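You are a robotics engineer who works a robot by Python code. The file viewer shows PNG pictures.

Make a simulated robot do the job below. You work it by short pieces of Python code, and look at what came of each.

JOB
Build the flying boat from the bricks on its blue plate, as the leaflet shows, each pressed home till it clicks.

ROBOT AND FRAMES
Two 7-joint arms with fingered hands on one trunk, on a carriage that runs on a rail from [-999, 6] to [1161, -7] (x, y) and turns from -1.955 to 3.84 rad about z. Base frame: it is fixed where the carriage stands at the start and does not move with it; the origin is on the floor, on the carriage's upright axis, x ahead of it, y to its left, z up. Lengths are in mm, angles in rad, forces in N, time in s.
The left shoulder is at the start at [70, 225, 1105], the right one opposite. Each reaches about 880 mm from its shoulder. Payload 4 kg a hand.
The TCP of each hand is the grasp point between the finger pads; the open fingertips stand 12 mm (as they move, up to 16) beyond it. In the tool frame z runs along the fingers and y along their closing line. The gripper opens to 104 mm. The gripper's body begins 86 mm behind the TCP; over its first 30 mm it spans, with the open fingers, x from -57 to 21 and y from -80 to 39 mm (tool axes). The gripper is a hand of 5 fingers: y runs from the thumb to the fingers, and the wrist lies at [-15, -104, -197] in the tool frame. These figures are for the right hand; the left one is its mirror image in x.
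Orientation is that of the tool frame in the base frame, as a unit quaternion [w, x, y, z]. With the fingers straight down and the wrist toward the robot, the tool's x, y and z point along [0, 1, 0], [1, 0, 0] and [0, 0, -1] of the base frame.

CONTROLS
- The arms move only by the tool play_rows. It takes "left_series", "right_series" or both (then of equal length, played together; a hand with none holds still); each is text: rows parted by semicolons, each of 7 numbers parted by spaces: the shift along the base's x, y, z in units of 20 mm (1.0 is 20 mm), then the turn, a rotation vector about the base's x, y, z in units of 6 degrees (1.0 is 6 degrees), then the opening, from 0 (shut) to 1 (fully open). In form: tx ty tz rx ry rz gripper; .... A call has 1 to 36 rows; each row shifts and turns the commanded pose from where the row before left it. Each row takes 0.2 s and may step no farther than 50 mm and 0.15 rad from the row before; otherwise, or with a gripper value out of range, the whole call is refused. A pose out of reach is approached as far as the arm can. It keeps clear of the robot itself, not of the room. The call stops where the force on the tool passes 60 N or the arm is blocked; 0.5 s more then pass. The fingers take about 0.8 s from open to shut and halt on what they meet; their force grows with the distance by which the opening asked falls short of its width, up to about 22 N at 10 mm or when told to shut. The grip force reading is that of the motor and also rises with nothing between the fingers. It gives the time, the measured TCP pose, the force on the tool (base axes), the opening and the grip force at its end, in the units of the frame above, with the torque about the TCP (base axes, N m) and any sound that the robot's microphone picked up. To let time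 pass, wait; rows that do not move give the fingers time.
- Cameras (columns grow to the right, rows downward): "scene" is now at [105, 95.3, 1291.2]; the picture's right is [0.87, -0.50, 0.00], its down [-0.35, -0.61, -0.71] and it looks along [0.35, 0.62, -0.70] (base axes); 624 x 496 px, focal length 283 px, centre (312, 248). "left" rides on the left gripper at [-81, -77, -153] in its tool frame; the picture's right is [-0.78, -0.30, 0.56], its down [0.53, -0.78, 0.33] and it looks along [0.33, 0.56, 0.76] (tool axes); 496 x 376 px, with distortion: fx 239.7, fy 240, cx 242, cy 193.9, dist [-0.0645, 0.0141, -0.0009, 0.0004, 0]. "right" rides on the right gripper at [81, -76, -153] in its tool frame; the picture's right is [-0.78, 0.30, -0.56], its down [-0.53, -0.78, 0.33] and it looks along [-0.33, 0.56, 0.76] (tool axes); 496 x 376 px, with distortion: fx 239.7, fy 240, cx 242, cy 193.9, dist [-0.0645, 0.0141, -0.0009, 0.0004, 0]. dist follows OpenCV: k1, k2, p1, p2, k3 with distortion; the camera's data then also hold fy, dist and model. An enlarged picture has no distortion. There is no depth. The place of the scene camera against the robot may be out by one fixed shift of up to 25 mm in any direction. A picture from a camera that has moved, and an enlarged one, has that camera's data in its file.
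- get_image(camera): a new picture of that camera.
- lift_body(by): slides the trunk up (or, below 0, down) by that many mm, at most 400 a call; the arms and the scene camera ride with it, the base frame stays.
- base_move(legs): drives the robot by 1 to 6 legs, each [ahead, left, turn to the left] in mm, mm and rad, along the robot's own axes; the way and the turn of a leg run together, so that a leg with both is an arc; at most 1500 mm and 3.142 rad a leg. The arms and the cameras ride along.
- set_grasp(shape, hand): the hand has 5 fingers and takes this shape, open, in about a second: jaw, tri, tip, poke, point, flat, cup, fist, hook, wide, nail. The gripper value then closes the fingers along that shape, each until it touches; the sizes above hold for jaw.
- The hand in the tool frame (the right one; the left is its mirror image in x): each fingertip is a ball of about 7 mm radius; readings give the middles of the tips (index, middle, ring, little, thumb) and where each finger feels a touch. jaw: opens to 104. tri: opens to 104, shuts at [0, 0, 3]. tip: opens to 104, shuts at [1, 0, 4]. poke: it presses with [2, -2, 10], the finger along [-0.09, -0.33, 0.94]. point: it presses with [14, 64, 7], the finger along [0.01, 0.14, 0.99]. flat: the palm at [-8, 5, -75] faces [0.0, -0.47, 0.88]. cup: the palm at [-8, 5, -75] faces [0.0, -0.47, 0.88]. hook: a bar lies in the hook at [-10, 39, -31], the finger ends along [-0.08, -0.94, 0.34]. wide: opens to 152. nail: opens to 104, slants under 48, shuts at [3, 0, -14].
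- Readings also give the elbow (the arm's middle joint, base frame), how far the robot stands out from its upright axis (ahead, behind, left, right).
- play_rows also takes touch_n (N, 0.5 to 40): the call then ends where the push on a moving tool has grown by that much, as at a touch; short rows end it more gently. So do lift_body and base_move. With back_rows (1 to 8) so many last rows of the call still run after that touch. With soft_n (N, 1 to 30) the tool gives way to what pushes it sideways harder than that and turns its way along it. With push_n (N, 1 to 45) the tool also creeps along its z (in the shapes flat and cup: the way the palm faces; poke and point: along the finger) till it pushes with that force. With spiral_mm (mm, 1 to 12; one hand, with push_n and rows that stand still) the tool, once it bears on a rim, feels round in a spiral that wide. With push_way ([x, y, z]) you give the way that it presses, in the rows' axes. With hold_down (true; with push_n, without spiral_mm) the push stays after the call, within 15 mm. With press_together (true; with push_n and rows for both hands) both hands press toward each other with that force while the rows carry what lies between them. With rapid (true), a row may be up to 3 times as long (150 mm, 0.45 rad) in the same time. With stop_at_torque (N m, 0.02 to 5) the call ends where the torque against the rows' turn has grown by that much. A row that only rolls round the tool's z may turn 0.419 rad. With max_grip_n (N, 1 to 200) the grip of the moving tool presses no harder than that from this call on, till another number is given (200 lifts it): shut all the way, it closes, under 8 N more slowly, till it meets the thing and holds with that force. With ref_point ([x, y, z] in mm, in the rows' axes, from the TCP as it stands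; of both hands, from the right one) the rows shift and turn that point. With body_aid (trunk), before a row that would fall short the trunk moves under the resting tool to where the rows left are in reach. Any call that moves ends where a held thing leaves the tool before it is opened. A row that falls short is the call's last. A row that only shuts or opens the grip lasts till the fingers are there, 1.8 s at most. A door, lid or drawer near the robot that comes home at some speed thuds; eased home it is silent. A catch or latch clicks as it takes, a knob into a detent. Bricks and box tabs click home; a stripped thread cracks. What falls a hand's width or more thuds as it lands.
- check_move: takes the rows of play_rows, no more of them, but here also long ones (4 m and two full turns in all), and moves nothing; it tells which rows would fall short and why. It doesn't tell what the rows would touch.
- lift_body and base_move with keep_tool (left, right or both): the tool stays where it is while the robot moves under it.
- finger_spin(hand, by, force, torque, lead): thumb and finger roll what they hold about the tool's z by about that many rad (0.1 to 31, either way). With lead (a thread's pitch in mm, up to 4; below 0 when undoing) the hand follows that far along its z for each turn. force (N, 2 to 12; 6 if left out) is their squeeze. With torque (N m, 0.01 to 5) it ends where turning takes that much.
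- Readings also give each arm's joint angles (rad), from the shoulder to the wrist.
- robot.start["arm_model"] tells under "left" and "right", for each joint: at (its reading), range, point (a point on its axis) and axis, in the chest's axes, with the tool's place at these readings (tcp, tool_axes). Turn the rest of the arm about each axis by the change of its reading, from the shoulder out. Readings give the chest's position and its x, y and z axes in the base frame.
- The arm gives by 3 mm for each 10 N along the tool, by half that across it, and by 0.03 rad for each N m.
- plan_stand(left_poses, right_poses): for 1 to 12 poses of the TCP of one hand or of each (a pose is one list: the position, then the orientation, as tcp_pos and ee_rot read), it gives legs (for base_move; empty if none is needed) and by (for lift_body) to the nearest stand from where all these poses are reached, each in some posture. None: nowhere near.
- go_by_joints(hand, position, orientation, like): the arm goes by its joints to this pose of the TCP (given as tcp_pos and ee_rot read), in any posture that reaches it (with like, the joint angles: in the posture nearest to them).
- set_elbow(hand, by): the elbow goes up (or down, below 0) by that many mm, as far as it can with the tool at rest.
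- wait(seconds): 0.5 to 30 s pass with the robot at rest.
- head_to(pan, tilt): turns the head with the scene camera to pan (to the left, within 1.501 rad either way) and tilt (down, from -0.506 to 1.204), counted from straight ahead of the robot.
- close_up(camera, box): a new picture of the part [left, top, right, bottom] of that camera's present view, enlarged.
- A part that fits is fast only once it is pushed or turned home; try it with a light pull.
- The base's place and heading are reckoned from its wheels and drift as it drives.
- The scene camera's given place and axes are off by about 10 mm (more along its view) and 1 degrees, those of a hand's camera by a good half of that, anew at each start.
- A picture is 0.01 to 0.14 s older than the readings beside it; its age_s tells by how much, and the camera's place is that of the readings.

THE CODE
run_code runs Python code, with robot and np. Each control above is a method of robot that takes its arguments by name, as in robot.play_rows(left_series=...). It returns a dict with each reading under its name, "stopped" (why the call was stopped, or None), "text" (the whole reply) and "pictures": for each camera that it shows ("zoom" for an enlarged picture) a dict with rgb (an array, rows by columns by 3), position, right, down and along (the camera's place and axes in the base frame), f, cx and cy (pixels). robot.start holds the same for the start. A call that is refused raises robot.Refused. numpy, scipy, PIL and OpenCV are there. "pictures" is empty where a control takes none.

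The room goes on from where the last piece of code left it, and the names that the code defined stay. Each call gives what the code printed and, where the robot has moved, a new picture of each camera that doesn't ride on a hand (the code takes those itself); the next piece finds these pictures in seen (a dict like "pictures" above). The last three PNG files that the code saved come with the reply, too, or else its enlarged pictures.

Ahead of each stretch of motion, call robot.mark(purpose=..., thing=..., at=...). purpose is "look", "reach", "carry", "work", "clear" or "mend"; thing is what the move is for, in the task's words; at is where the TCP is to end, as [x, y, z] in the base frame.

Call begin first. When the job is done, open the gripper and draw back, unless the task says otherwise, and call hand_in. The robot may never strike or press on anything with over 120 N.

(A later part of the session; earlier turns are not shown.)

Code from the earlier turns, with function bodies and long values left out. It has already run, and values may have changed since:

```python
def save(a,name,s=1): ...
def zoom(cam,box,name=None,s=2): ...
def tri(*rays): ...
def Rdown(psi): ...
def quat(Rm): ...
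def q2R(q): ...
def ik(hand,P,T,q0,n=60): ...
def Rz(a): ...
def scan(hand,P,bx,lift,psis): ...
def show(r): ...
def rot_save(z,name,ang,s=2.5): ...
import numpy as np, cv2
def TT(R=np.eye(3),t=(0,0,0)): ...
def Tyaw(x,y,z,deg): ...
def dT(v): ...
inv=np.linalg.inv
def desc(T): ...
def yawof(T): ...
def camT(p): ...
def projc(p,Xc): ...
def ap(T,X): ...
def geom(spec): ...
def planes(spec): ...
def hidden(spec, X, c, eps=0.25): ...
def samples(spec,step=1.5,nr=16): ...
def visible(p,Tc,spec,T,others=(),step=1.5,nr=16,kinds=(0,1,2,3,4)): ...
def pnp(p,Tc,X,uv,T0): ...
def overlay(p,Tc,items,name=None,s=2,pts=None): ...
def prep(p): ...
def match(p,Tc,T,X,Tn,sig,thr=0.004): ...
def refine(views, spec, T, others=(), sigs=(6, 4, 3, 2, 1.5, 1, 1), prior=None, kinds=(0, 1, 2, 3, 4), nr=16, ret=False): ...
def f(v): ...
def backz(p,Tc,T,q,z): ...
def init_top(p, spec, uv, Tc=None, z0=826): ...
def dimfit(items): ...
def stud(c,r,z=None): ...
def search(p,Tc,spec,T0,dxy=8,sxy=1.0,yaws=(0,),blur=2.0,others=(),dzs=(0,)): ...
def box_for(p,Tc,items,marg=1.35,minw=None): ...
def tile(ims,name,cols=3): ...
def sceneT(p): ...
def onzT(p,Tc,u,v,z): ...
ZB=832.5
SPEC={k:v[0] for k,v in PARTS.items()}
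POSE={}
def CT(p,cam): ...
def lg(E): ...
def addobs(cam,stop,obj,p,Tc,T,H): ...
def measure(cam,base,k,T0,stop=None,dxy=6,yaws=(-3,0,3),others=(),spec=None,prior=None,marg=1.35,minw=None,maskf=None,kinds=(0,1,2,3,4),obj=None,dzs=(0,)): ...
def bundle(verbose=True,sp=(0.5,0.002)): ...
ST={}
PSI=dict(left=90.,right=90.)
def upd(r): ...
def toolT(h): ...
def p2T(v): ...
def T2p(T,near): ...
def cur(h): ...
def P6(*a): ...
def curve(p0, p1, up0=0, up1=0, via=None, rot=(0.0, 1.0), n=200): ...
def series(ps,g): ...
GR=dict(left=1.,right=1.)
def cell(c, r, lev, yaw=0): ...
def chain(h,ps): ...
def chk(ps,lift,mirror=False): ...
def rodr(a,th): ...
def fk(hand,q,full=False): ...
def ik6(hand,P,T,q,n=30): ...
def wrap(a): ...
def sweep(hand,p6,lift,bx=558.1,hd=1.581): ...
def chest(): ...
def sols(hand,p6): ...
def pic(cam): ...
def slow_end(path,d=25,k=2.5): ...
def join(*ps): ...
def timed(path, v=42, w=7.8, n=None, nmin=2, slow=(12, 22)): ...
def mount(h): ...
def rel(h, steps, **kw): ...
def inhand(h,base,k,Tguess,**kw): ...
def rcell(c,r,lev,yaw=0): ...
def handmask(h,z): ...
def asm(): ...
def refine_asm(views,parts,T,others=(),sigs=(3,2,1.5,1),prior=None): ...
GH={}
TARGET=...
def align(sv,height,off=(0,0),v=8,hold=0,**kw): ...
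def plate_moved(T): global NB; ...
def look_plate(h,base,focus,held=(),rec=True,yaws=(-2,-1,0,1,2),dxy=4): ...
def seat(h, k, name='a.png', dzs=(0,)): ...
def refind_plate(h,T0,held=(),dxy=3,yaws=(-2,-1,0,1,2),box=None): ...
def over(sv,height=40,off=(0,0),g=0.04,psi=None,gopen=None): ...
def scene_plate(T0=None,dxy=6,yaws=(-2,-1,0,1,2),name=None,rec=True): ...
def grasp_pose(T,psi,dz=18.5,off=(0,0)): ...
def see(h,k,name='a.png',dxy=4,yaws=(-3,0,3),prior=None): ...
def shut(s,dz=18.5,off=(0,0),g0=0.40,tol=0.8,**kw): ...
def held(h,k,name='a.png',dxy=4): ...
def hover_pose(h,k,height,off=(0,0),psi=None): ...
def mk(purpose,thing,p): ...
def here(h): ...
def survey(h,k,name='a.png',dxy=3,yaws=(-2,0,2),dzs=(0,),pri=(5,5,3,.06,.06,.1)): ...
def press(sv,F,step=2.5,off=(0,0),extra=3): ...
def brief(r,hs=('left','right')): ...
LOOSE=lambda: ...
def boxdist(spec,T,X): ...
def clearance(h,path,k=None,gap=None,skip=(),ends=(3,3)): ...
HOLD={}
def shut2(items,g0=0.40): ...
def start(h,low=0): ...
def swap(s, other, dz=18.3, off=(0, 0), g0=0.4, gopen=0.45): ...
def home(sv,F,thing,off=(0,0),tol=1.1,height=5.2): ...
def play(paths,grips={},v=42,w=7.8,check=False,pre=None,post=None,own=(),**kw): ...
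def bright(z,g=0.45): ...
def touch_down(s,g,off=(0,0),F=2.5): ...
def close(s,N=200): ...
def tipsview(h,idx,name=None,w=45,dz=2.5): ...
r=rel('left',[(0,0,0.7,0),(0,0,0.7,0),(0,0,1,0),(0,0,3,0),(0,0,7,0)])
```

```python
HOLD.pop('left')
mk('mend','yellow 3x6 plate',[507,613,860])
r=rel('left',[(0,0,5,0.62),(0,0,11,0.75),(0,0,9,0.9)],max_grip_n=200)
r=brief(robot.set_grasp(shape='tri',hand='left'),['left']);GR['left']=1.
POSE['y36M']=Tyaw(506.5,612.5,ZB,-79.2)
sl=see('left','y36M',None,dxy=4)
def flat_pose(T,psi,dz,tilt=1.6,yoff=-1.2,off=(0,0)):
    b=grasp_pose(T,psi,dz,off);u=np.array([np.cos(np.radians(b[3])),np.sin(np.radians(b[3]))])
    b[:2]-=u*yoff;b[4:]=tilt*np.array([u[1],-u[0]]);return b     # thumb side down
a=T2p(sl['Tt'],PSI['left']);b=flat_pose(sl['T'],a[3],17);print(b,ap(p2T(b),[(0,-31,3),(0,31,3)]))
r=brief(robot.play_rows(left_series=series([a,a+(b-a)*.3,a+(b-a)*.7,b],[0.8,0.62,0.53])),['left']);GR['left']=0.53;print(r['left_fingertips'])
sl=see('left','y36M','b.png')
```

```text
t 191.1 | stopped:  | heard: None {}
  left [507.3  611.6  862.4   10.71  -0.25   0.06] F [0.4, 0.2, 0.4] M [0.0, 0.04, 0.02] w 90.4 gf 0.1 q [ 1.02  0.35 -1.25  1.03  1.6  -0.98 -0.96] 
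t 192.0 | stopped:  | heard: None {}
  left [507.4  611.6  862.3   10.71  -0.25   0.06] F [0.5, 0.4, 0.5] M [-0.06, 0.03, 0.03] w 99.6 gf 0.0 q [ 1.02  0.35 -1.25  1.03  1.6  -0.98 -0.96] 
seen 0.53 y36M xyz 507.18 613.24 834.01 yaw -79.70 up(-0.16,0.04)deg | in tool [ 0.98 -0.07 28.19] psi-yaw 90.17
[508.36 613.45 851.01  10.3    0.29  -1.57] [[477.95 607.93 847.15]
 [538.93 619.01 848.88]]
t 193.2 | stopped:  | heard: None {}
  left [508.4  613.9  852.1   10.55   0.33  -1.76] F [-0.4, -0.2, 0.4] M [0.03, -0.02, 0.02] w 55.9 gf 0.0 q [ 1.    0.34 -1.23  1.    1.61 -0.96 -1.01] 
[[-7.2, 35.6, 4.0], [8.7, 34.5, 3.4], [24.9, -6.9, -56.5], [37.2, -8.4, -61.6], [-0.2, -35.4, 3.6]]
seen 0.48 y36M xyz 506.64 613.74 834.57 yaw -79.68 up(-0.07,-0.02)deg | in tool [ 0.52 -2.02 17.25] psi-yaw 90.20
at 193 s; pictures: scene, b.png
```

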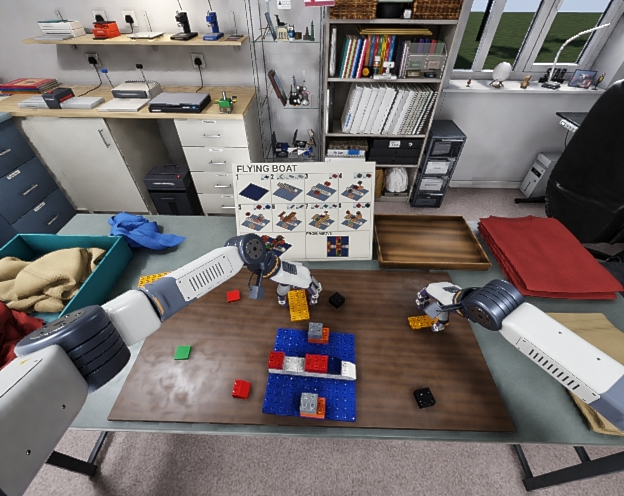

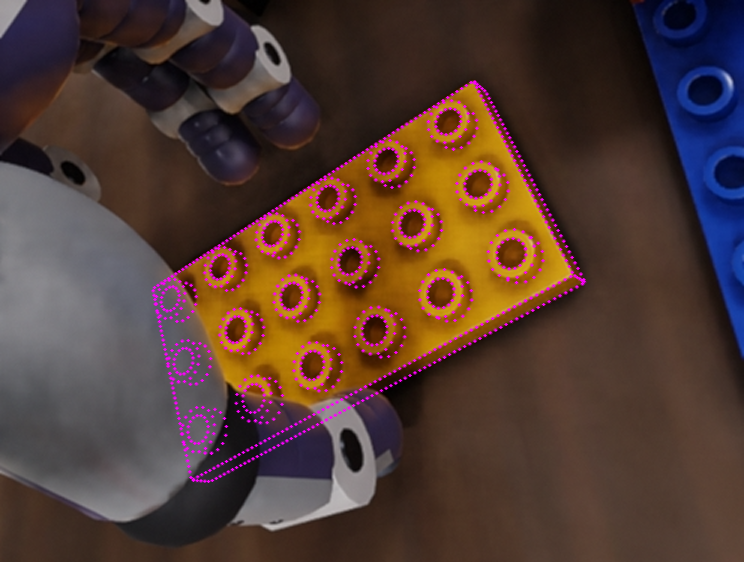

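```python
a=T2p(sl['Tt'],PSI['left']);b=flat_pose(sl['T'],a[3],9.6);print(b-a)
r=brief(robot.play_rows(left_series=series([a,a+(b-a)*[1,1,.55,1,1,1],b],[0.51,0.49])),['left']);GR['left']=0.49;print(r['left_fingertips'])
r=rel('left',[(0,0,0,0.49)]*2+[(0,0,0,0.0)]*2,push_n=2,max_grip_n=7);print(r['left_fingertips'])
GH['left']=inv(p2T(b))@sl['T'];HOLD['left']='y36M'
sc=held('left','y36M','b.png')
```

```text
[-0.4   0.44 -7.7  -0.2   0.    0.07]
t 194.0 | stopped:  | heard: None {}
  left [509.   614.7  844.9   10.14   0.3   -1.6 ] F [0.1, -0.2, 2.0] M [-0.04, 0.08, 0.03] w 50.1 gf 0.1 q [ 0.99  0.32 -1.22  0.97  1.62 -0.96 -1.05] [None, None, None, None, [-4.1, -36.7, 11.9]]
[[-8.2, 32.1, 3.9], [8.7, 32.9, 3.8], [25.1, -7.0, -55.1], [37.2, -8.4, -61.6], [-0.5, -31.7, 3.4]]
t 195.6 | stopped:  | heard: None {}
  left [507.7  615.4  845.5   10.14   0.3   -1.6 ] F [0.1, -0.7, 2.7] M [0.01, 0.05, 0.02] w 41.2 gf 4.9 q [ 0.99  0.33 -1.22  0.97  1.62 -0.96 -1.04] [[-9.1, 21.8, 8.4], [9.4, 22.4, 7.7], None, None, [0.7, -24.6, 7.0]]
[[-8.2, 26.2, 4.2], [8.9, 26.9, 3.7], [25.1, -6.9, -57.8], [35.5, -7.8, -64.5], [0.6, -30.1, 2.8]]
held 0.46 [-0.18 -1.64 11.25] moved [ 0.18 -0.13 -1.7 ] [-0.11 -0.03 -0.18]
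at 196 s; pictures: scene, b.png
```

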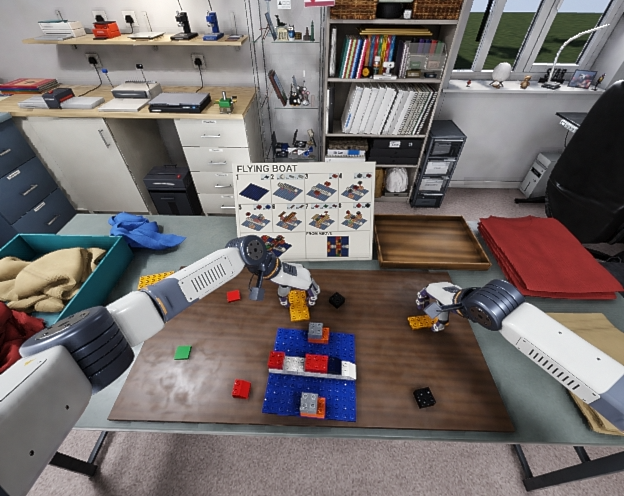

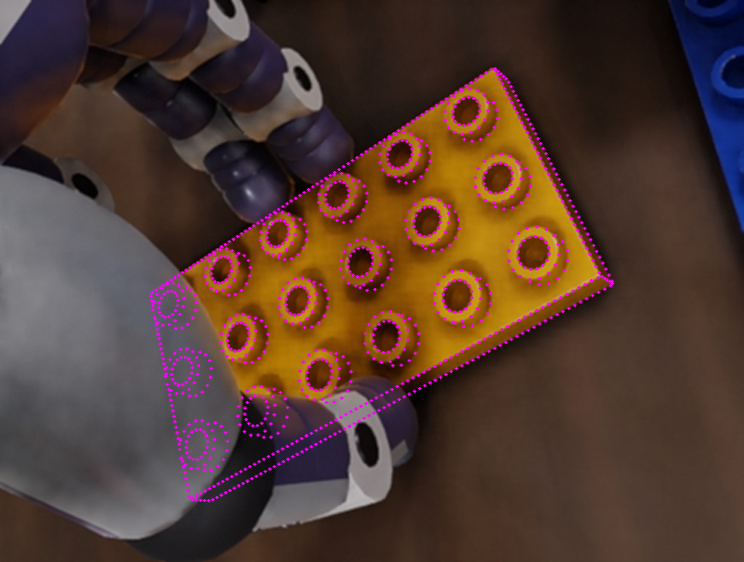

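```python
r=rel('left',[(0,0,0,0.0)]*5,push_n=10);print(r['left_fingertips'])
sc=held('left','y36M','b.png')
```

```text
t 196.7 | stopped:  | heard: None {}
  left [510.4  614.7  845.    10.14   0.48  -1.75] F [-2.2, -0.7, 9.7] M [0.01, 0.01, 0.0] w 41.2 gf 4.7 q [ 0.99  0.32 -1.22  0.96  1.62 -0.96 -1.05] [[-8.8, 21.8, 7.5], [7.1, 21.7, 6.4], None, None, [0.0, -26.1, 5.9]]
[[-9.5, 24.4, 2.8], [8.1, 25.3, 3.1], [25.0, -5.8, -61.6], [36.7, -7.4, -67.9], [0.2, -30.0, 2.4]]
held 0.45 [-0.66 -2.53 10.76] moved [ 0.48 -0.9   0.46] [-0.2  -0.12 -0.03]
at 197 s; pictures: scene, b.png
```

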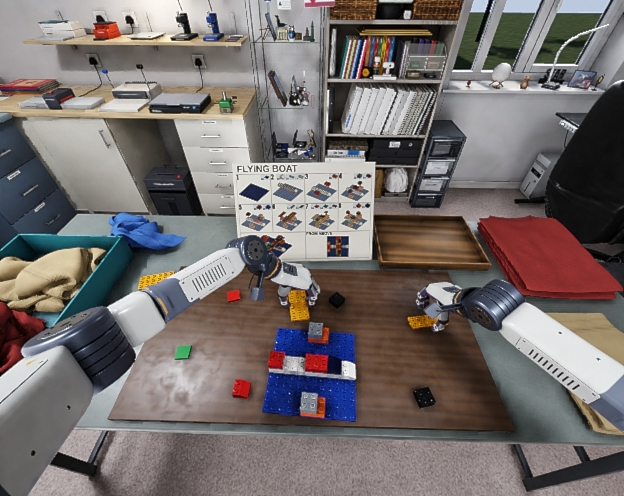

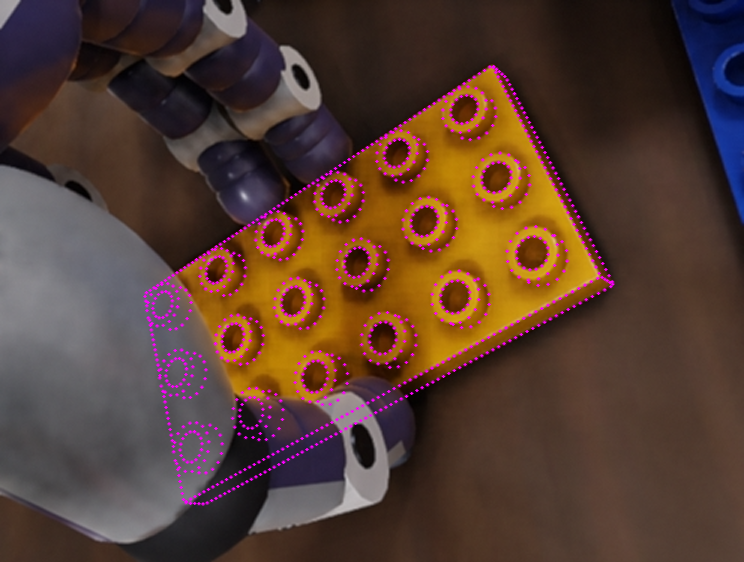

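```python
r=rel('left',[(0,0,2.5,0.5),(0,0,0,0.5),(0,0,0,0.5),(0,0,0,0.5),(0,0,0,0.5)],push_n=3.5);print(r['left_fingertips'])
sc=held('left','y36M',None)
r=rel('left',[(0,0,0,0.0)],max_grip_n=5);print(r['left_fingertips'])
sc=held('left','y36M','b.png')
```

```text
t 198.0 | stopped:  | heard: None {}
  left [509.2  614.2  844.6   10.07   0.29  -1.44] F [0.1, 0.9, 2.0] M [0.02, 0.05, 0.03] w 50.4 gf 0.2 q [ 0.99  0.32 -1.22  0.97  1.62 -0.96 -1.05] [None, None, None, None, [-3.7, -38.9, 10.7]]
[[-8.6, 31.3, 3.7], [7.8, 30.2, 2.8], [25.0, -5.8, -61.6], [36.7, -7.4, -67.9], [0.0, -35.5, 3.2]]
held 0.48 [-0.36 -1.9  10.01] moved [-0.31  0.61  0.77] [0.39 0.2  0.01]
t 199.4 | stopped:  | heard: None {}
  left [508.4  614.4  846.5   10.07   0.3   -1.6 ] F [-1.0, 0.1, 4.0] M [-0.02, 0.06, 0.01] w 38.4 gf 5.4 q [ 0.99  0.33 -1.22  0.97  1.62 -0.96 -1.04] [[-9.2, 19.5, 8.7], [7.9, 21.4, 8.8], None, None, [0.8, -26.8, 6.6]]
[[-8.4, 24.2, 3.5], [8.1, 25.0, 4.4], [24.9, -7.0, -60.2], [36.5, -7.4, -65.9], [0.8, -30.4, 3.2]]
held 0.45 [-0.06 -3.88 11.2 ] moved [-0.29 -1.95 -1.24] [-0.15 -0.06 -1.22]
at 199 s; pictures: scene, b.png
```

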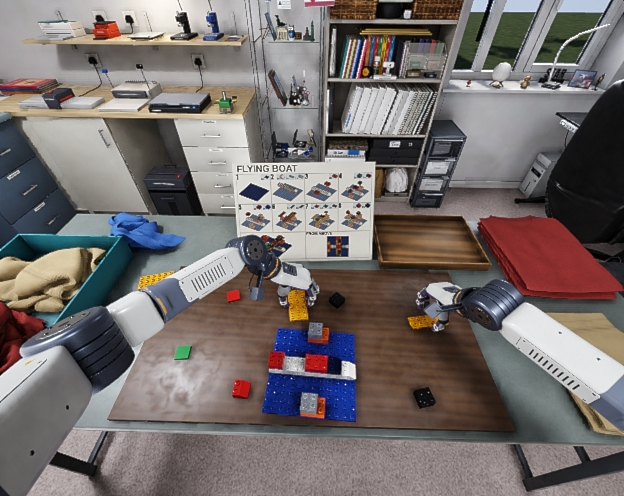

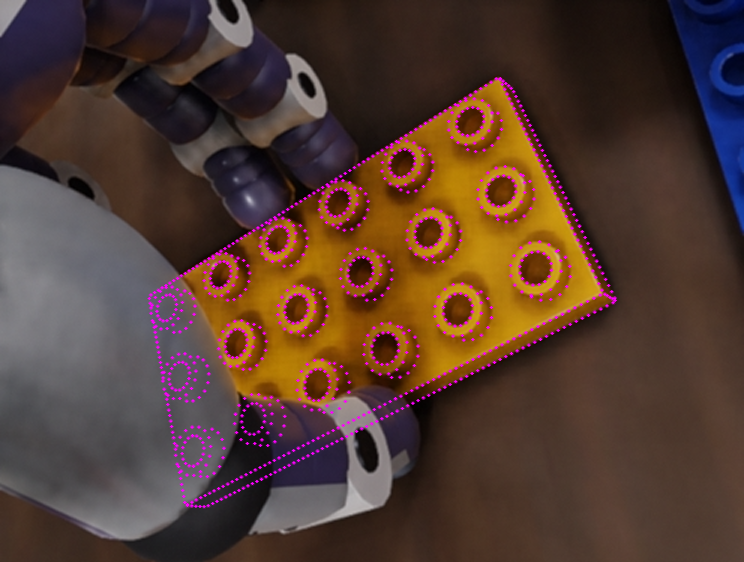

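```python
r=rel('left',[(-0.4,0,0.5,-0.22,1.2,0,0.5),(0,0,0,0.5),(0,0,0,0.5),(0,0,0,0.5),(0,0,0,0.5)],push_n=6,max_grip_n=9);print(r['left_fingertips'])
sc=held('left','y36M','b.png')
```

```text
t 200.7 | stopped:  | heard: None {}
  left [509.1  614.8  844.8   10.14   0.35  -0.29] F [0.8, -0.2, 3.8] M [0.0, 0.11, 0.02] w 52.5 gf 0.1 q [ 1.    0.32 -1.23  0.97  1.6  -0.96 -1.02] [None, None, None, None, [-4.0, -38.0, 12.1]]
[[-8.5, 33.0, 3.7], [7.7, 33.7, 4.0], [23.8, -7.2, -56.0], [36.5, -7.6, -62.5], [-0.3, -34.4, 3.5]]
held 0.46 [ 0.02 -3.63  9.7 ] moved [-0.09  0.21  1.51] [ 1.28 -0.17 -0.08]
at 201 s; pictures: scene, b.png
```

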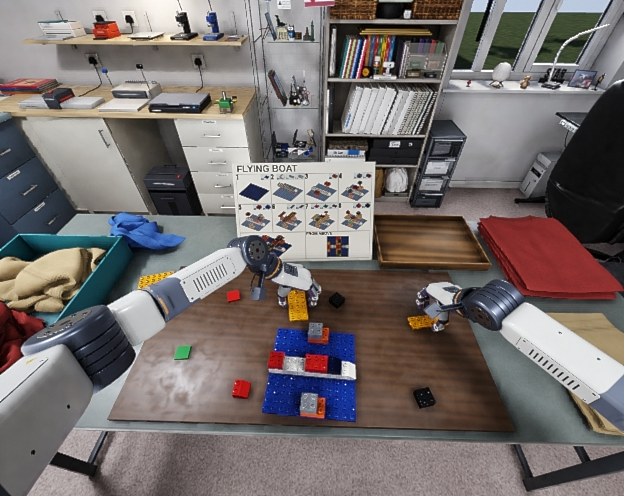

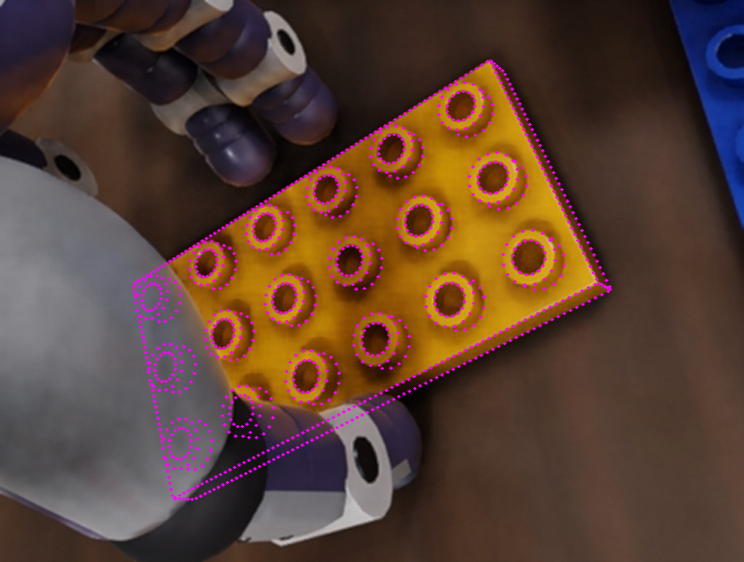

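```python
r=rel('left',[(0,0,-0.6,-0.09,0.5,0,0.46),(0,0,0,0.0)],max_grip_n=9);print(r['left_fingertips'])
sc=held('left','y36M','b.png')
```

```text
t 201.6 | stopped:  | heard: None {}
  left [508.7  613.5  844.4    9.98   0.31   0.19] F [1.5, -0.3, 2.9] M [-0.01, -0.01, -0.01] w 43.9 gf 5.5 q [ 1.    0.32 -1.23  0.97  1.59 -0.96 -1.02] [[-9.1, 24.9, 6.1], [9.1, 25.4, 6.6], None, None, [0.1, -23.0, 6.3]]
[[-8.8, 29.6, 3.2], [9.3, 28.7, 4.2], [24.9, -7.0, -61.6], [36.5, -8.2, -66.3], [0.0, -28.3, 2.5]]
held 0.46 [0.04 0.14 9.76] moved [-0.11  3.77 -0.04] [ 0.41 -0.17  0.84]
at 202 s; pictures: scene, b.png
```

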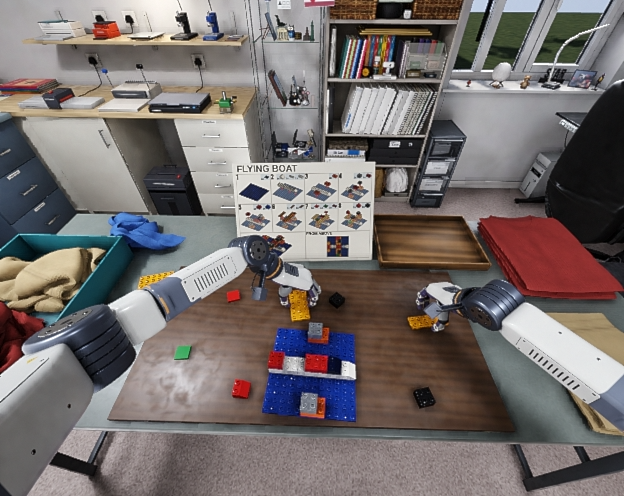

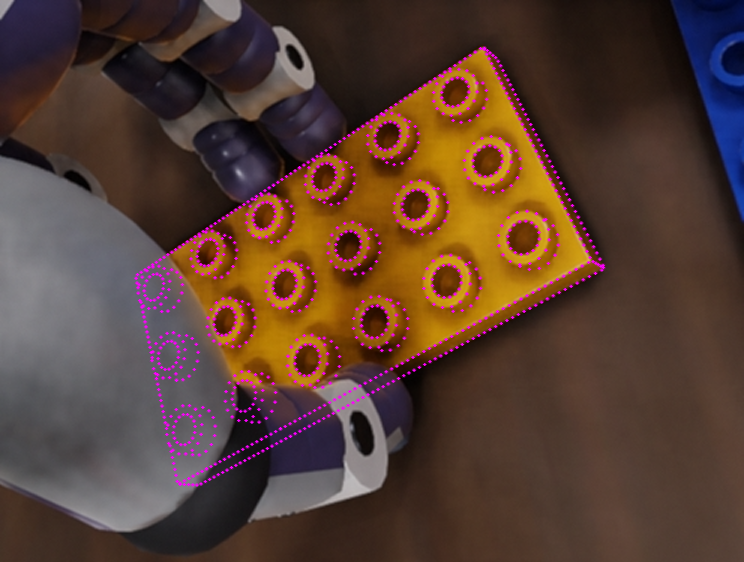

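```python
r=rel('left',[(0,0,1.6,0.0),(0,0,1.3,0.0)]+[(0,0,0,0.0)]*3,max_grip_n=9);print(r['left_fingertips'])
sl=see('left','y36M','b.png')
z=zoom('scene',[265,275,325,325],'a.png')
```

```text
t 202.8 | stopped:  | heard: None {}
  left [508.   614.9  843.4    9.98   0.31   0.19] F [0.8, 0.8, 3.8] M [-0.03, -0.02, 0.01] w 41.8 gf 4.9 q [ 1.    0.32 -1.23  0.97  1.59 -0.96 -1.01] [[-9.4, 24.5, 6.6], [8.9, 23.9, 7.0], None, None, [0.2, -23.7, 7.3]]
[[-8.8, 29.6, 3.2], [9.3, 28.7, 4.2], [25.8, -6.1, -61.7], [36.1, -7.2, -66.5], [0.0, -28.3, 2.5]]
seen 0.46 y36M xyz 508.69 613.62 833.89 yaw -80.56 up(0.07,0.07)deg | in tool [-0.05 -0.31 10.6 ] psi-yaw 90.69
at 203 s; pictures: scene, b.png, a.png
```

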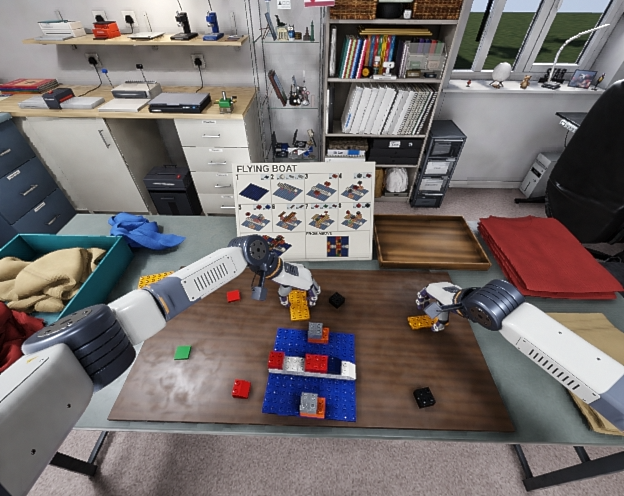

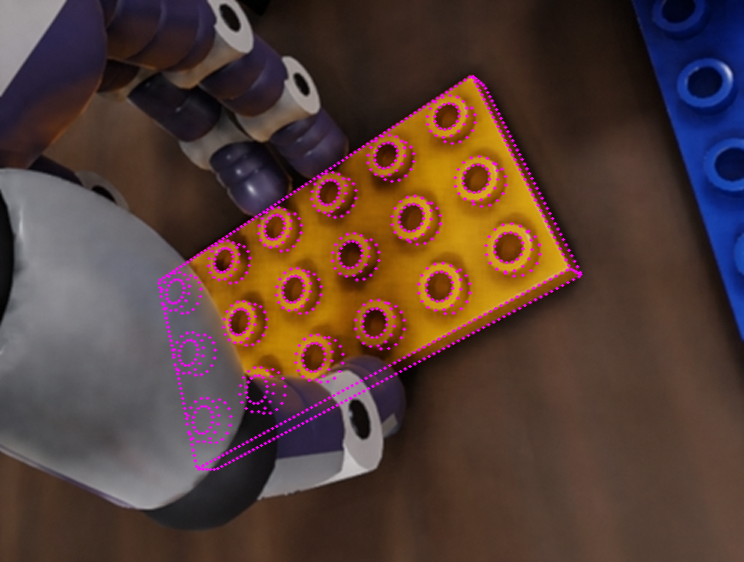

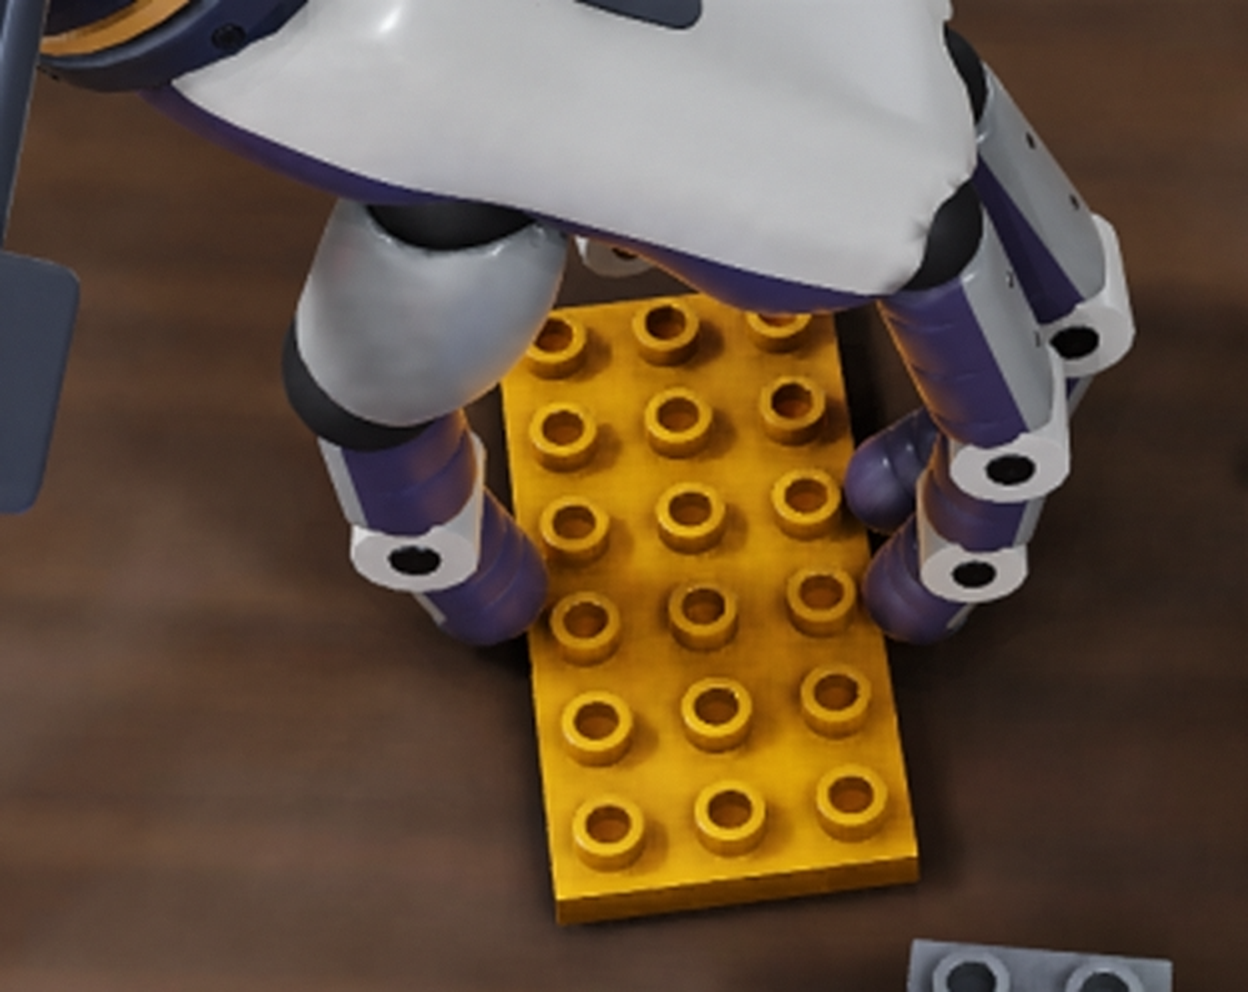

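```python
S=pic('scene'); L=pic('left'); R=pic('right')
save(S['rgb'],'a.png',2); save(L['rgb'],'b.png',2); save(R['rgb'],'c.png',2)
print(ST.keys() if isinstance(ST,dict) else type(ST))
for k_ in ST: 
    if k_ not in ('pictures','text'): print(k_, ST[k_])
print(SPEC)
for k_ in TARGET: print(k_, desc(TARGET[k_]))
for k_ in POSE: print(k_, desc(POSE[k_]))
```

```text
dict_keys(['left_tcp_pos', 'left_ee_rot', 'right_tcp_pos', 'right_ee_rot', 'stopped', 'text', 'time', 'left_force', 'left_torque', 'left_width', 'left_finger_force', 'left_shape', 'left_fingertips', 'left_joint angles', 'left_elbow', 'right_force', 'right_torque', 'right_width', 'right_finger_force', 'right_shape', 'right_fingertips', 'right_joint angles', 'right_elbow', 'trunk travel left (down, up)', 'robot x, y, heading', 'stands out', 'chest position', 'chest axes', 'head pan, tilt', "right joints allow a turn about the tool's z of", 'right_touch', 'left_mean force', 'right_mean force', 'the right tool went since the first touch', 'heard', 'stopped in row 7 (right hand)', 'stopped in row 3 (right hand)', "left joints allow a turn about the tool's z of", 'left_touch', 'stopped in row 9 (left hand)', 'stopped in row 8 (left hand)', 'stopped in row 9 (right hand)', 'stopped in row 8 (right hand)', 'stopped in row 7 (left hand)', 'stopped in row 3 (left hand)', 'stopped in row 4 (left hand)'])
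left_tcp_pos [508.0, 614.9, 843.4]
left_ee_rot [-0.003, 0.643, 0.766, 0.001]
right_tcp_pos [843.9, 571.8, 856.2]
right_ee_rot [-0.001, -0.08, 0.997, 0.001]
stopped None
time 202.8
left_force [0.8, 0.8, 3.8]
left_torque [-0.03, -0.02, 0.01]
left_width 41.8
left_finger_force 4.9
left_shape tri
left_fingertips [[-8.8, 29.6, 3.2], [9.3, 28.7, 4.2], [25.8, -6.1, -61.7], [36.1, -7.2, -66.5], [0.0, -28.3, 2.5]]
left_joint angles [0.998, 0.319, -1.234, 0.974, 1.588, -0.963, -1.014]
left_elbow [240.7, 344.7, 1113.7]
right_force [-0.4, -0.1, 0.1]
right_torque [0.04, -0.04, 0.02]
right_width 49.4
right_finger_force 0.1
right_shape tri
right_fingertips [[9.2, 32.0, 3.9], [-9.0, 32.5, 4.0], [-24.5, -6.9, -54.8], [-35.8, -8.9, -61.8], [-0.2, -32.4, 3.5]]
right_joint angles [0.485, 0.859, -0.756, 1.663, 0.649, -0.918, 0.504]
right_elbow [1032.1, 193.6, 1084.9]
trunk travel left (down, up) [-781.0, 159.0]
robot x, y, heading [558.1, -1.1, 1.581]
stands out [684.0, 228.0, 1779.0, 825.0]
chest position [558.2, -2.9, 1284.8]
chest axes [[-0.0102, 0.9999, 0.0005], [-0.9999, -0.0102, 0.0002], [0.0002, -0.0005, 1.0]]
head pan, tilt [-0.002, 0.752]
right joints allow a turn about the tool's z of [3.316, -2.967]
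right_touch [[8.6, 14.3, 4.3], [-9.1, 13.8, 3.0], None, None, [-0.7, -17.6, 2.2]]
left_mean force [0.62, 0.11, 2.6]
right_mean force [0.14, 0.12, -0.12]
the right tool went since the first touch [0.3, -1.5, -0.4]
heard click
stopped in row 7 (right hand) the force on the tool changed by as much as was asked; the commanded pose now lies on the row's line, as far along as the tool got
stopped in row 3 (right hand) the held thing left the tool; the commanded pose is now the measured one
left joints allow a turn about the tool's z of [0.524, -2.967]
left_touch [[-9.4, 24.5, 6.6], [8.9, 23.9, 7.0], None, None, [0.2, -23.7, 7.3]]
stopped in row 9 (left hand) the force on the tool changed by as much as was asked; the commanded pose now lies on the row's line, as far along as the tool got
stopped in row 8 (left hand) the force on the tool changed by as much as was asked; the commanded pose now lies on the row's line, as far along as the tool got
stopped in row 9 (right hand) the force on the tool changed by as much as was asked; the commanded pose now lies on the row's line, as far along as the tool got
stopped in row 8 (right hand) the force on the tool changed by as much as was asked; the commanded pose now lies on the row's line, as far along as the tool got
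stopped in row 7 (left hand) the force on the tool changed by as much as was asked; the commanded pose now lies on the row's line, as far along as the tool got
stopped in row 3 (left hand) the held thing left the tool; the commanded pose is now the measured one
stopped in row 4 (left hand) the held thing left the tool; the commanded pose is now the measured one
{'w26': ('brick', 6, 2), 'blkA': ('brick', 2, 2), 'orR': ('brick', 3, 2), 'y26': ('plate', 6, 2), 'gyR': ('brick', 2, 2), 'blkB': ('brick', 2, 2), 'y36M': ('plate', 6, 3), 'bsl': ('slope', 2, 2), 'rt': ('tile', 2, 2), 'gyL': ('brick', 2, 2), 'w24': ('brick', 4, 2), 'y36L': ('plate', 6, 3), 'gt': ('tile', 2, 2), 'r23': ('brick', 3, 2), 'orL': ('brick', 3, 2), 'rsl': ('slope', 2, 2), 'rp': ('plate', 3, 2), 'BP': ('plate', 12, 12), 'wsl': ('slope', 2, 2), 'r22': ('brick', 2, 2)}
w26 xyz 16.00 0.00 6.40 yaw 0.00 up(0.00,0.00)deg
w24 xyz -64.00 0.00 6.40 yaw 0.00 up(0.00,0.00)deg
wsl xyz 80.00 0.00 6.40 yaw 0.00 up(0.00,0.00)deg
orL xyz 8.00 -80.00 6.40 yaw 0.00 up(0.00,0.00)deg
orR xyz 8.00 80.00 6.40 yaw 0.00 up(0.00,0.00)deg
gyL xyz 0.00 80.00 25.55 yaw 0.00 up(0.00,0.00)deg
gyR xyz 0.00 -80.00 25.55 yaw 0.00 up(0.00,0.00)deg
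r23 xyz 8.00 0.00 25.55 yaw 0.00 up(0.00,0.00)deg
r22 xyz -80.00 0.00 25.55 yaw 0.00 up(0.00,0.00)deg
bsl xyz 48.00 0.00 25.55 yaw 0.00 up(0.00,0.00)deg
y26 xyz -80.00 0.00 44.70 yaw 90.00 up(0.00,0.00)deg
y36M xyz 8.00 48.00 44.70 yaw 90.00 up(0.00,0.00)deg
y36L xyz 8.00 -48.00 44.70 yaw 90.00 up(0.00,0.00)deg
gt xyz 0.00 -80.00 51.10 yaw 0.00 up(0.00,0.00)deg
rt xyz 0.00 80.00 51.10 yaw 0.00 up(0.00,0.00)deg
rp xyz 8.00 0.00 51.10 yaw 0.00 up(0.00,0.00)deg
rsl xyz -80.00 0.00 51.10 yaw 0.00 up(0.00,0.00)deg
blkA xyz 16.00 -48.00 51.10 yaw 0.00 up(0.00,0.00)deg
blkB xyz 16.00 48.00 51.10 yaw 0.00 up(0.00,0.00)deg
w26 xyz 839.58 427.27 833.94 yaw -41.09 up(-0.00,-0.01)deg
blkA xyz 785.34 382.77 833.93 yaw 13.01 up(-0.01,-0.00)deg
orR xyz 792.64 495.85 833.94 yaw 66.14 up(0.00,-0.02)deg
y26 xyz 845.81 570.55 833.93 yaw 9.00 up(0.00,-0.00)deg
gyR xyz 952.76 534.29 833.94 yaw -31.94 up(0.00,-0.01)deg
blkB xyz 611.94 626.32 833.94 yaw -43.88 up(-0.00,-0.00)deg
y36M xyz 506.50 612.50 833.94 yaw -79.20 up(0.00,-0.00)deg
bsl xyz 317.00 693.41 833.92 yaw -140.29 up(0.00,0.00)deg
rt xyz 324.77 637.29 833.94 yaw 18.16 up(0.00,-0.01)deg
gyL xyz 250.93 687.66 833.94 yaw -18.22 up(-0.00,-0.01)deg
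w24 xyz 200.49 585.89 833.97 yaw -41.19 up(-0.00,0.00)deg
y36L xyz 79.08 697.31 821.73 yaw 15.72 up(0.01,-0.01)deg
gt xyz 241.17 471.63 833.94 yaw 4.64 up(-0.00,-0.00)deg
r23 xyz 396.35 476.12 833.95 yaw -51.87 up(-0.01,-0.01)deg
orL xyz 336.14 442.35 833.95 yaw -77.35 up(-0.00,-0.01)deg
rsl xyz 398.01 391.12 833.94 yaw -2.39 up(-0.00,-0.01)deg
rp xyz 37.20 434.91 821.73 yaw 3.93 up(0.00,0.00)deg
BP xyz 549.09 438.59 833.94 yaw -4.07 up(0.00,-0.00)deg
wsl xyz 428.03 690.00 833.94 yaw -15.16 up(-0.01,-0.00)deg
r22 xyz 972.90 469.94 821.73 yaw -3.97 up(0.00,-0.00)deg
w26_old xyz 900.46 373.42 833.95 yaw -17.87 up(-0.01,-0.01)deg
BP1 xyz 547.21 432.50 833.96 yaw -9.70 up(-0.00,0.00)deg
BP2 xyz 547.61 429.39 833.96 yaw -6.64 up(-0.01,-0.00)deg
BP3 xyz 548.11 428.69 833.93 yaw -4.19 up(-0.01,0.01)deg
BP4 xyz 550.26 406.44 833.95 yaw -3.42 up(-0.00,0.01)deg
BP5 xyz 553.55 405.95 833.95 yaw -3.50 up(0.00,-0.00)deg
BP6 xyz 550.33 436.62 833.94 yaw -3.79 up(0.00,-0.00)deg
at 203 s; pictures: a.png, b.png, c.png
```

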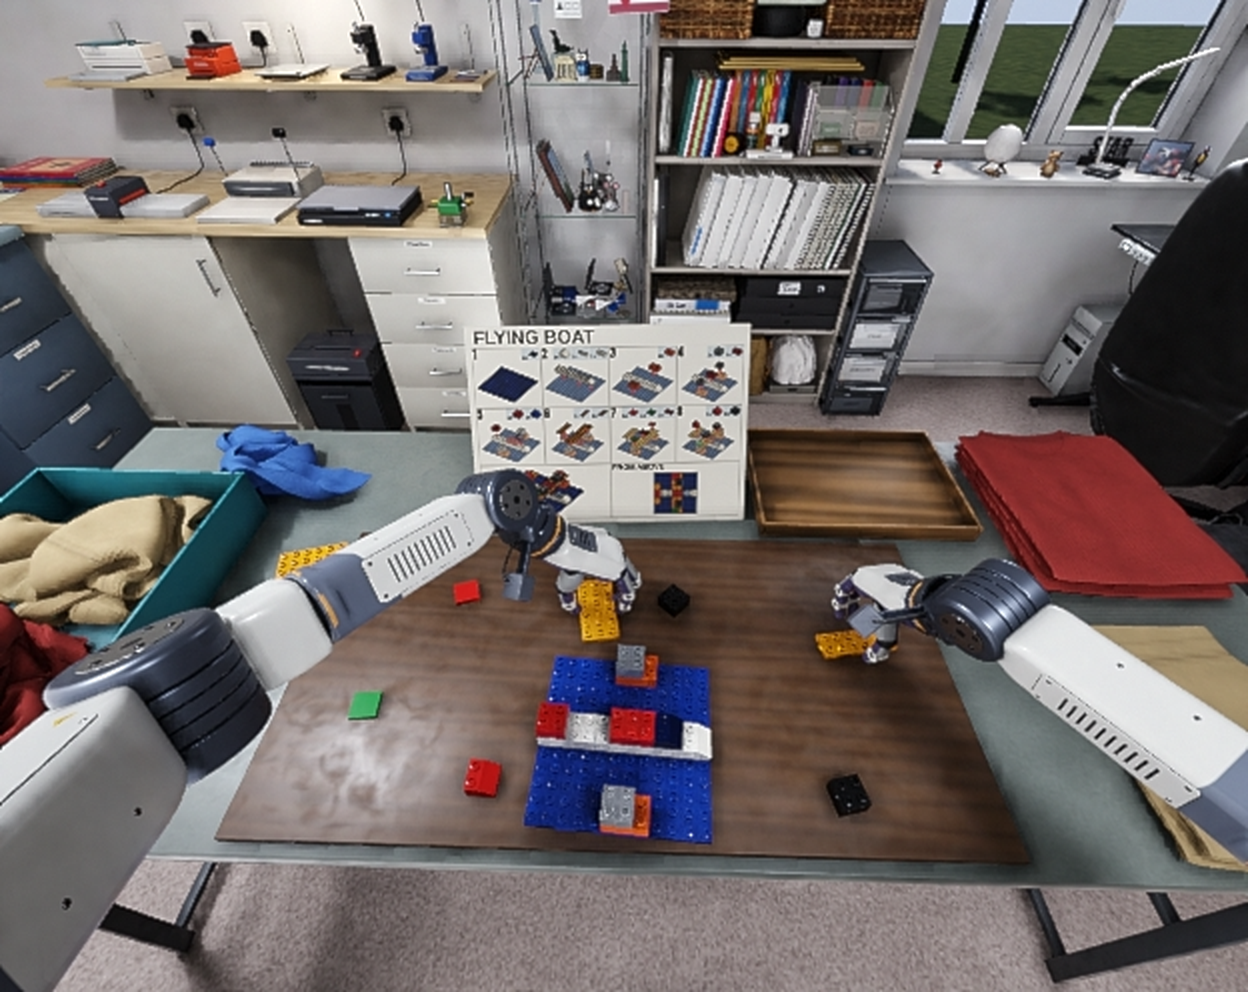

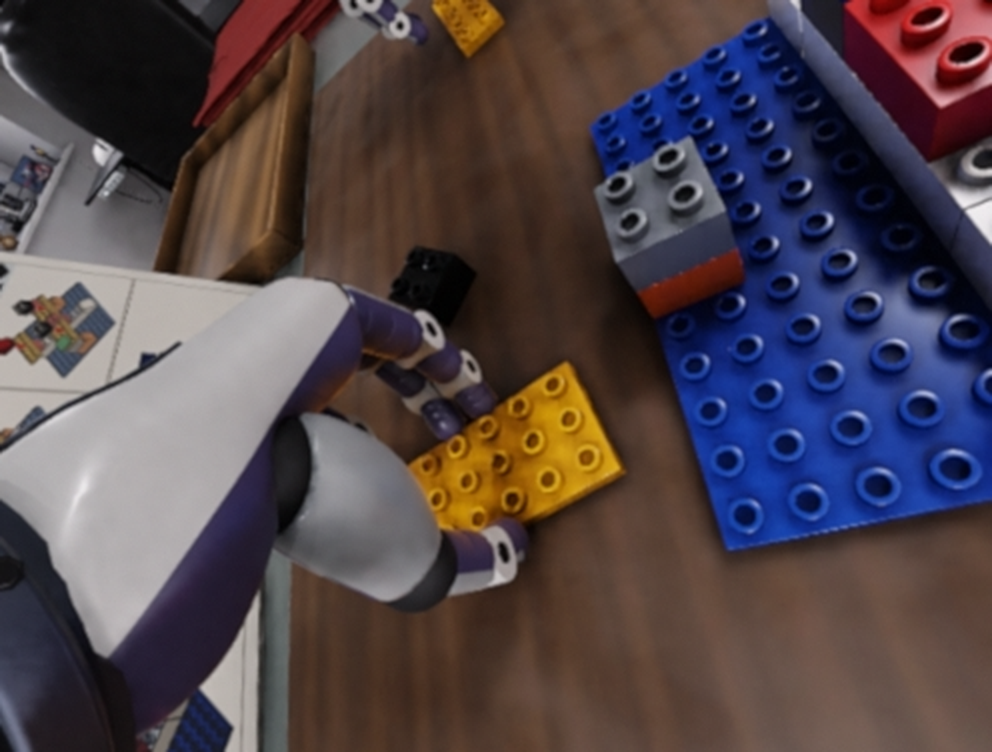

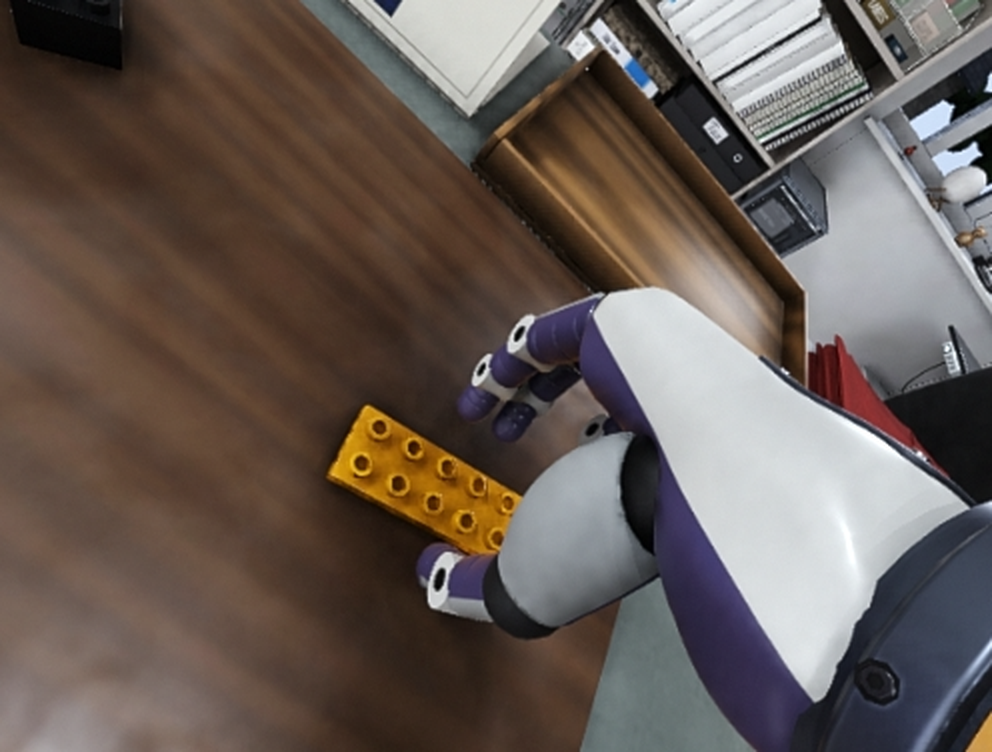

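```python
robot.mark(purpose='mend',thing='yellow 3x6 plate',at=[508,615,846])
r=rel('left',[(0,0,0.8,0),(0,0,0.8,0),(0,0,0.8,0),(0,0,0,0),(0,0,0,0),(0,0,0,0)],max_grip_n=9)
print(r['text'] if r is not None else None)
z=zoom('left',[180,150,340,290],'a.png',2)
```

```text
t 204.5 | stopped:  | heard: None {}
  left [508.6  615.6  847.4   10.14   0.38   0.28] F [0.9, -0.2, 4.3] M [0.01, 0.06, 0.03] w 32.7 gf 6.1 q [ 1.    0.32 -1.23  0.99  1.58 -0.97 -1.  ] [[-7.7, 20.2, 7.0], [5.5, 22.5, 10.2], None, None, [0.5, -21.2, 9.5]]
time: 204.5
left_tcp_pos: [508.6, 615.6, 847.4]
left_ee_rot: [-0.004, 0.642, 0.767, 0.001]
left_force: [0.9, -0.2, 4.3]
left_mean force: [0.99, 0.5, 2.9]
left_torque: [0.01, 0.06, 0.03]
left_width: 32.7
left_finger_force: 6.1
left_shape: tri
left_fingertips: [[-8.9, 23.8, 4.2], [9.4, 25.3, 3.0], [25.8, -6.1, -61.7], [36.1, -7.2, -66.5], [0.2, -23.2, 2.8]]
left_touch: [[-7.7, 20.2, 7.0], [5.5, 22.5, 10.2], -, -, [0.5, -21.2, 9.5]]
left_joint angles: [1.004, 0.325, -1.234, 0.986, 1.585, -0.967, -1.004]
left_elbow: [238.2, 344.0, 1114.4]
right_tcp_pos: [843.9, 571.8, 856.1]
right_ee_rot: [-0.001, -0.08, 0.997, 0.001]
right_force: [0.1, -0.2, 0.5]
right_mean force: [0.26, 0.39, -0.22]
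right_torque: [-0.03, -0.01, 0.0]
right_width: 49.4
right_finger_force: 0.0
right_shape: tri
right_fingertips: [[9.2, 32.0, 3.9], [-9.0, 32.5, 4.0], [-24.5, -6.9, -54.8], [-35.8, -8.9, -61.8], [-0.2, -32.4, 3.5]]
right_joint angles: [0.485, 0.859, -0.756, 1.663, 0.649, -0.918, 0.504]
right_elbow: [1032.1, 193.6, 1084.9]
left joints allow a turn about the tool's z of: [0.524, -2.967]
trunk travel left (down, up): [-781.0, 159.0]
robot x, y, heading: [558.1, -1.1, 1.581]
stands out: [684.0, 228.0, 1779.0, 825.0]
chest position: [558.2, -2.9, 1284.8]
chest axes: [[-0.0102, 0.9999, 0.0005], [-0.9999, -0.0102, 0.0002], [0.0002, -0.0005, 1.0]]
head pan, tilt: [-0.002, 0.752]
at 205 s; pictures: scene, a.png
```

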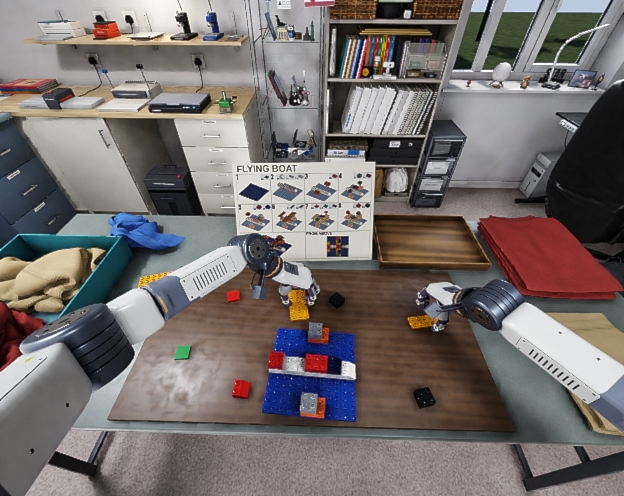

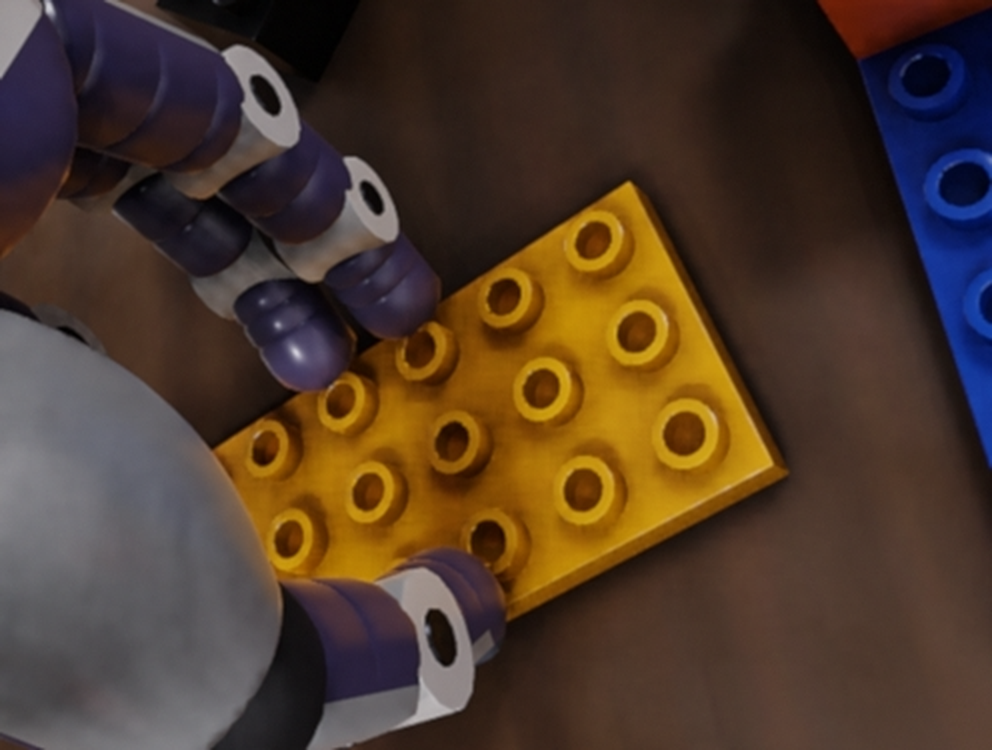

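```python
HOLD['left']=None
robot.mark(purpose='mend',thing='yellow 3x6 plate',at=[508,615,859])
r=rel('left',[(0,0,4,0.4),(0,0,4,0.5),(0,0,4,0.55)],max_grip_n=200)
r=robot.set_grasp(shape='nail',hand='left'); upd(r)
print(r['left_fingertips'],r['left_width'])
robot.mark(purpose='reach',thing='yellow 2x6 plate',at=[845,572,846])
r=robot.set_grasp(shape='nail',hand='right'); upd(r)
print(r['right_fingertips'],r['right_width'])
print(GR, PSI)
s_r=see('right','y26','a.png'); s_l=see('left','y36M','b.png')
print(s_r if not isinstance(s_r,dict) else {k:(v if np.size(v)<20 else '..') for k,v in s_r.items() if k!='p'})
```

```text
t 205.7 | stopped:  | heard: None {}
  left [509.   614.5  859.8   10.14   0.38   0.28] F [0.1, 0.7, 1.3] M [-0.01, 0.01, -0.05] w 55.1 gf 0.1 q [ 1.01  0.34 -1.23  1.02  1.58 -0.98 -0.98] 
[[-0.9, 58.0, 2.4], [9.4, -3.9, -45.0], [24.6, -6.6, -55.2], [37.1, -7.5, -62.3], [-0.5, -58.8, 2.4]] 103.9
[[1.7, 58.5, 3.5], [-8.7, -3.2, -43.1], [-24.5, -6.9, -54.8], [-35.8, -8.9, -61.8], [0.2, -57.8, 1.8]] 96.7
{'left': 0.55, 'right': 0.48} {'left': np.float64(10.139491017160225), 'right': np.float64(99.1752513035787)}
seen 0.53 y26 xyz 847.23 570.65 833.42 yaw 9.00 up(-0.05,0.01)deg | in tool [-1.09 -1.77 23.21] psi-yaw 90.05
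seen 0.54 y36M xyz 504.90 613.57 833.30 yaw -81.38 up(-0.07,-0.06)deg | in tool [-0.45 -1.94 24.33] psi-yaw 91.57
{'h': 'right', 'k': 'y26', 'T': array([[  0.99,  -0.16,  -0.  , 847.23],
       [  0.16,   0.99,   0.  , 570.65],
       [  0.  ,  -0.  ,   1.  , 833.42],
       [  0.  ,   0.  ,   0.  ,   1.  ]]), 'Tt': array([[ -0.99,  -0.16,  -0.  , 845.91],
       [ -0.16,   0.99,  -0.  , 572.25],
       [  0.  ,  -0.  ,  -1.  , 856.63],
       [  0.  ,   0.  ,   0.  ,   1.  ]]), 'sc': np.float64(0.5276705824759126)}
at 211 s; pictures: scene, a.png, b.png
```

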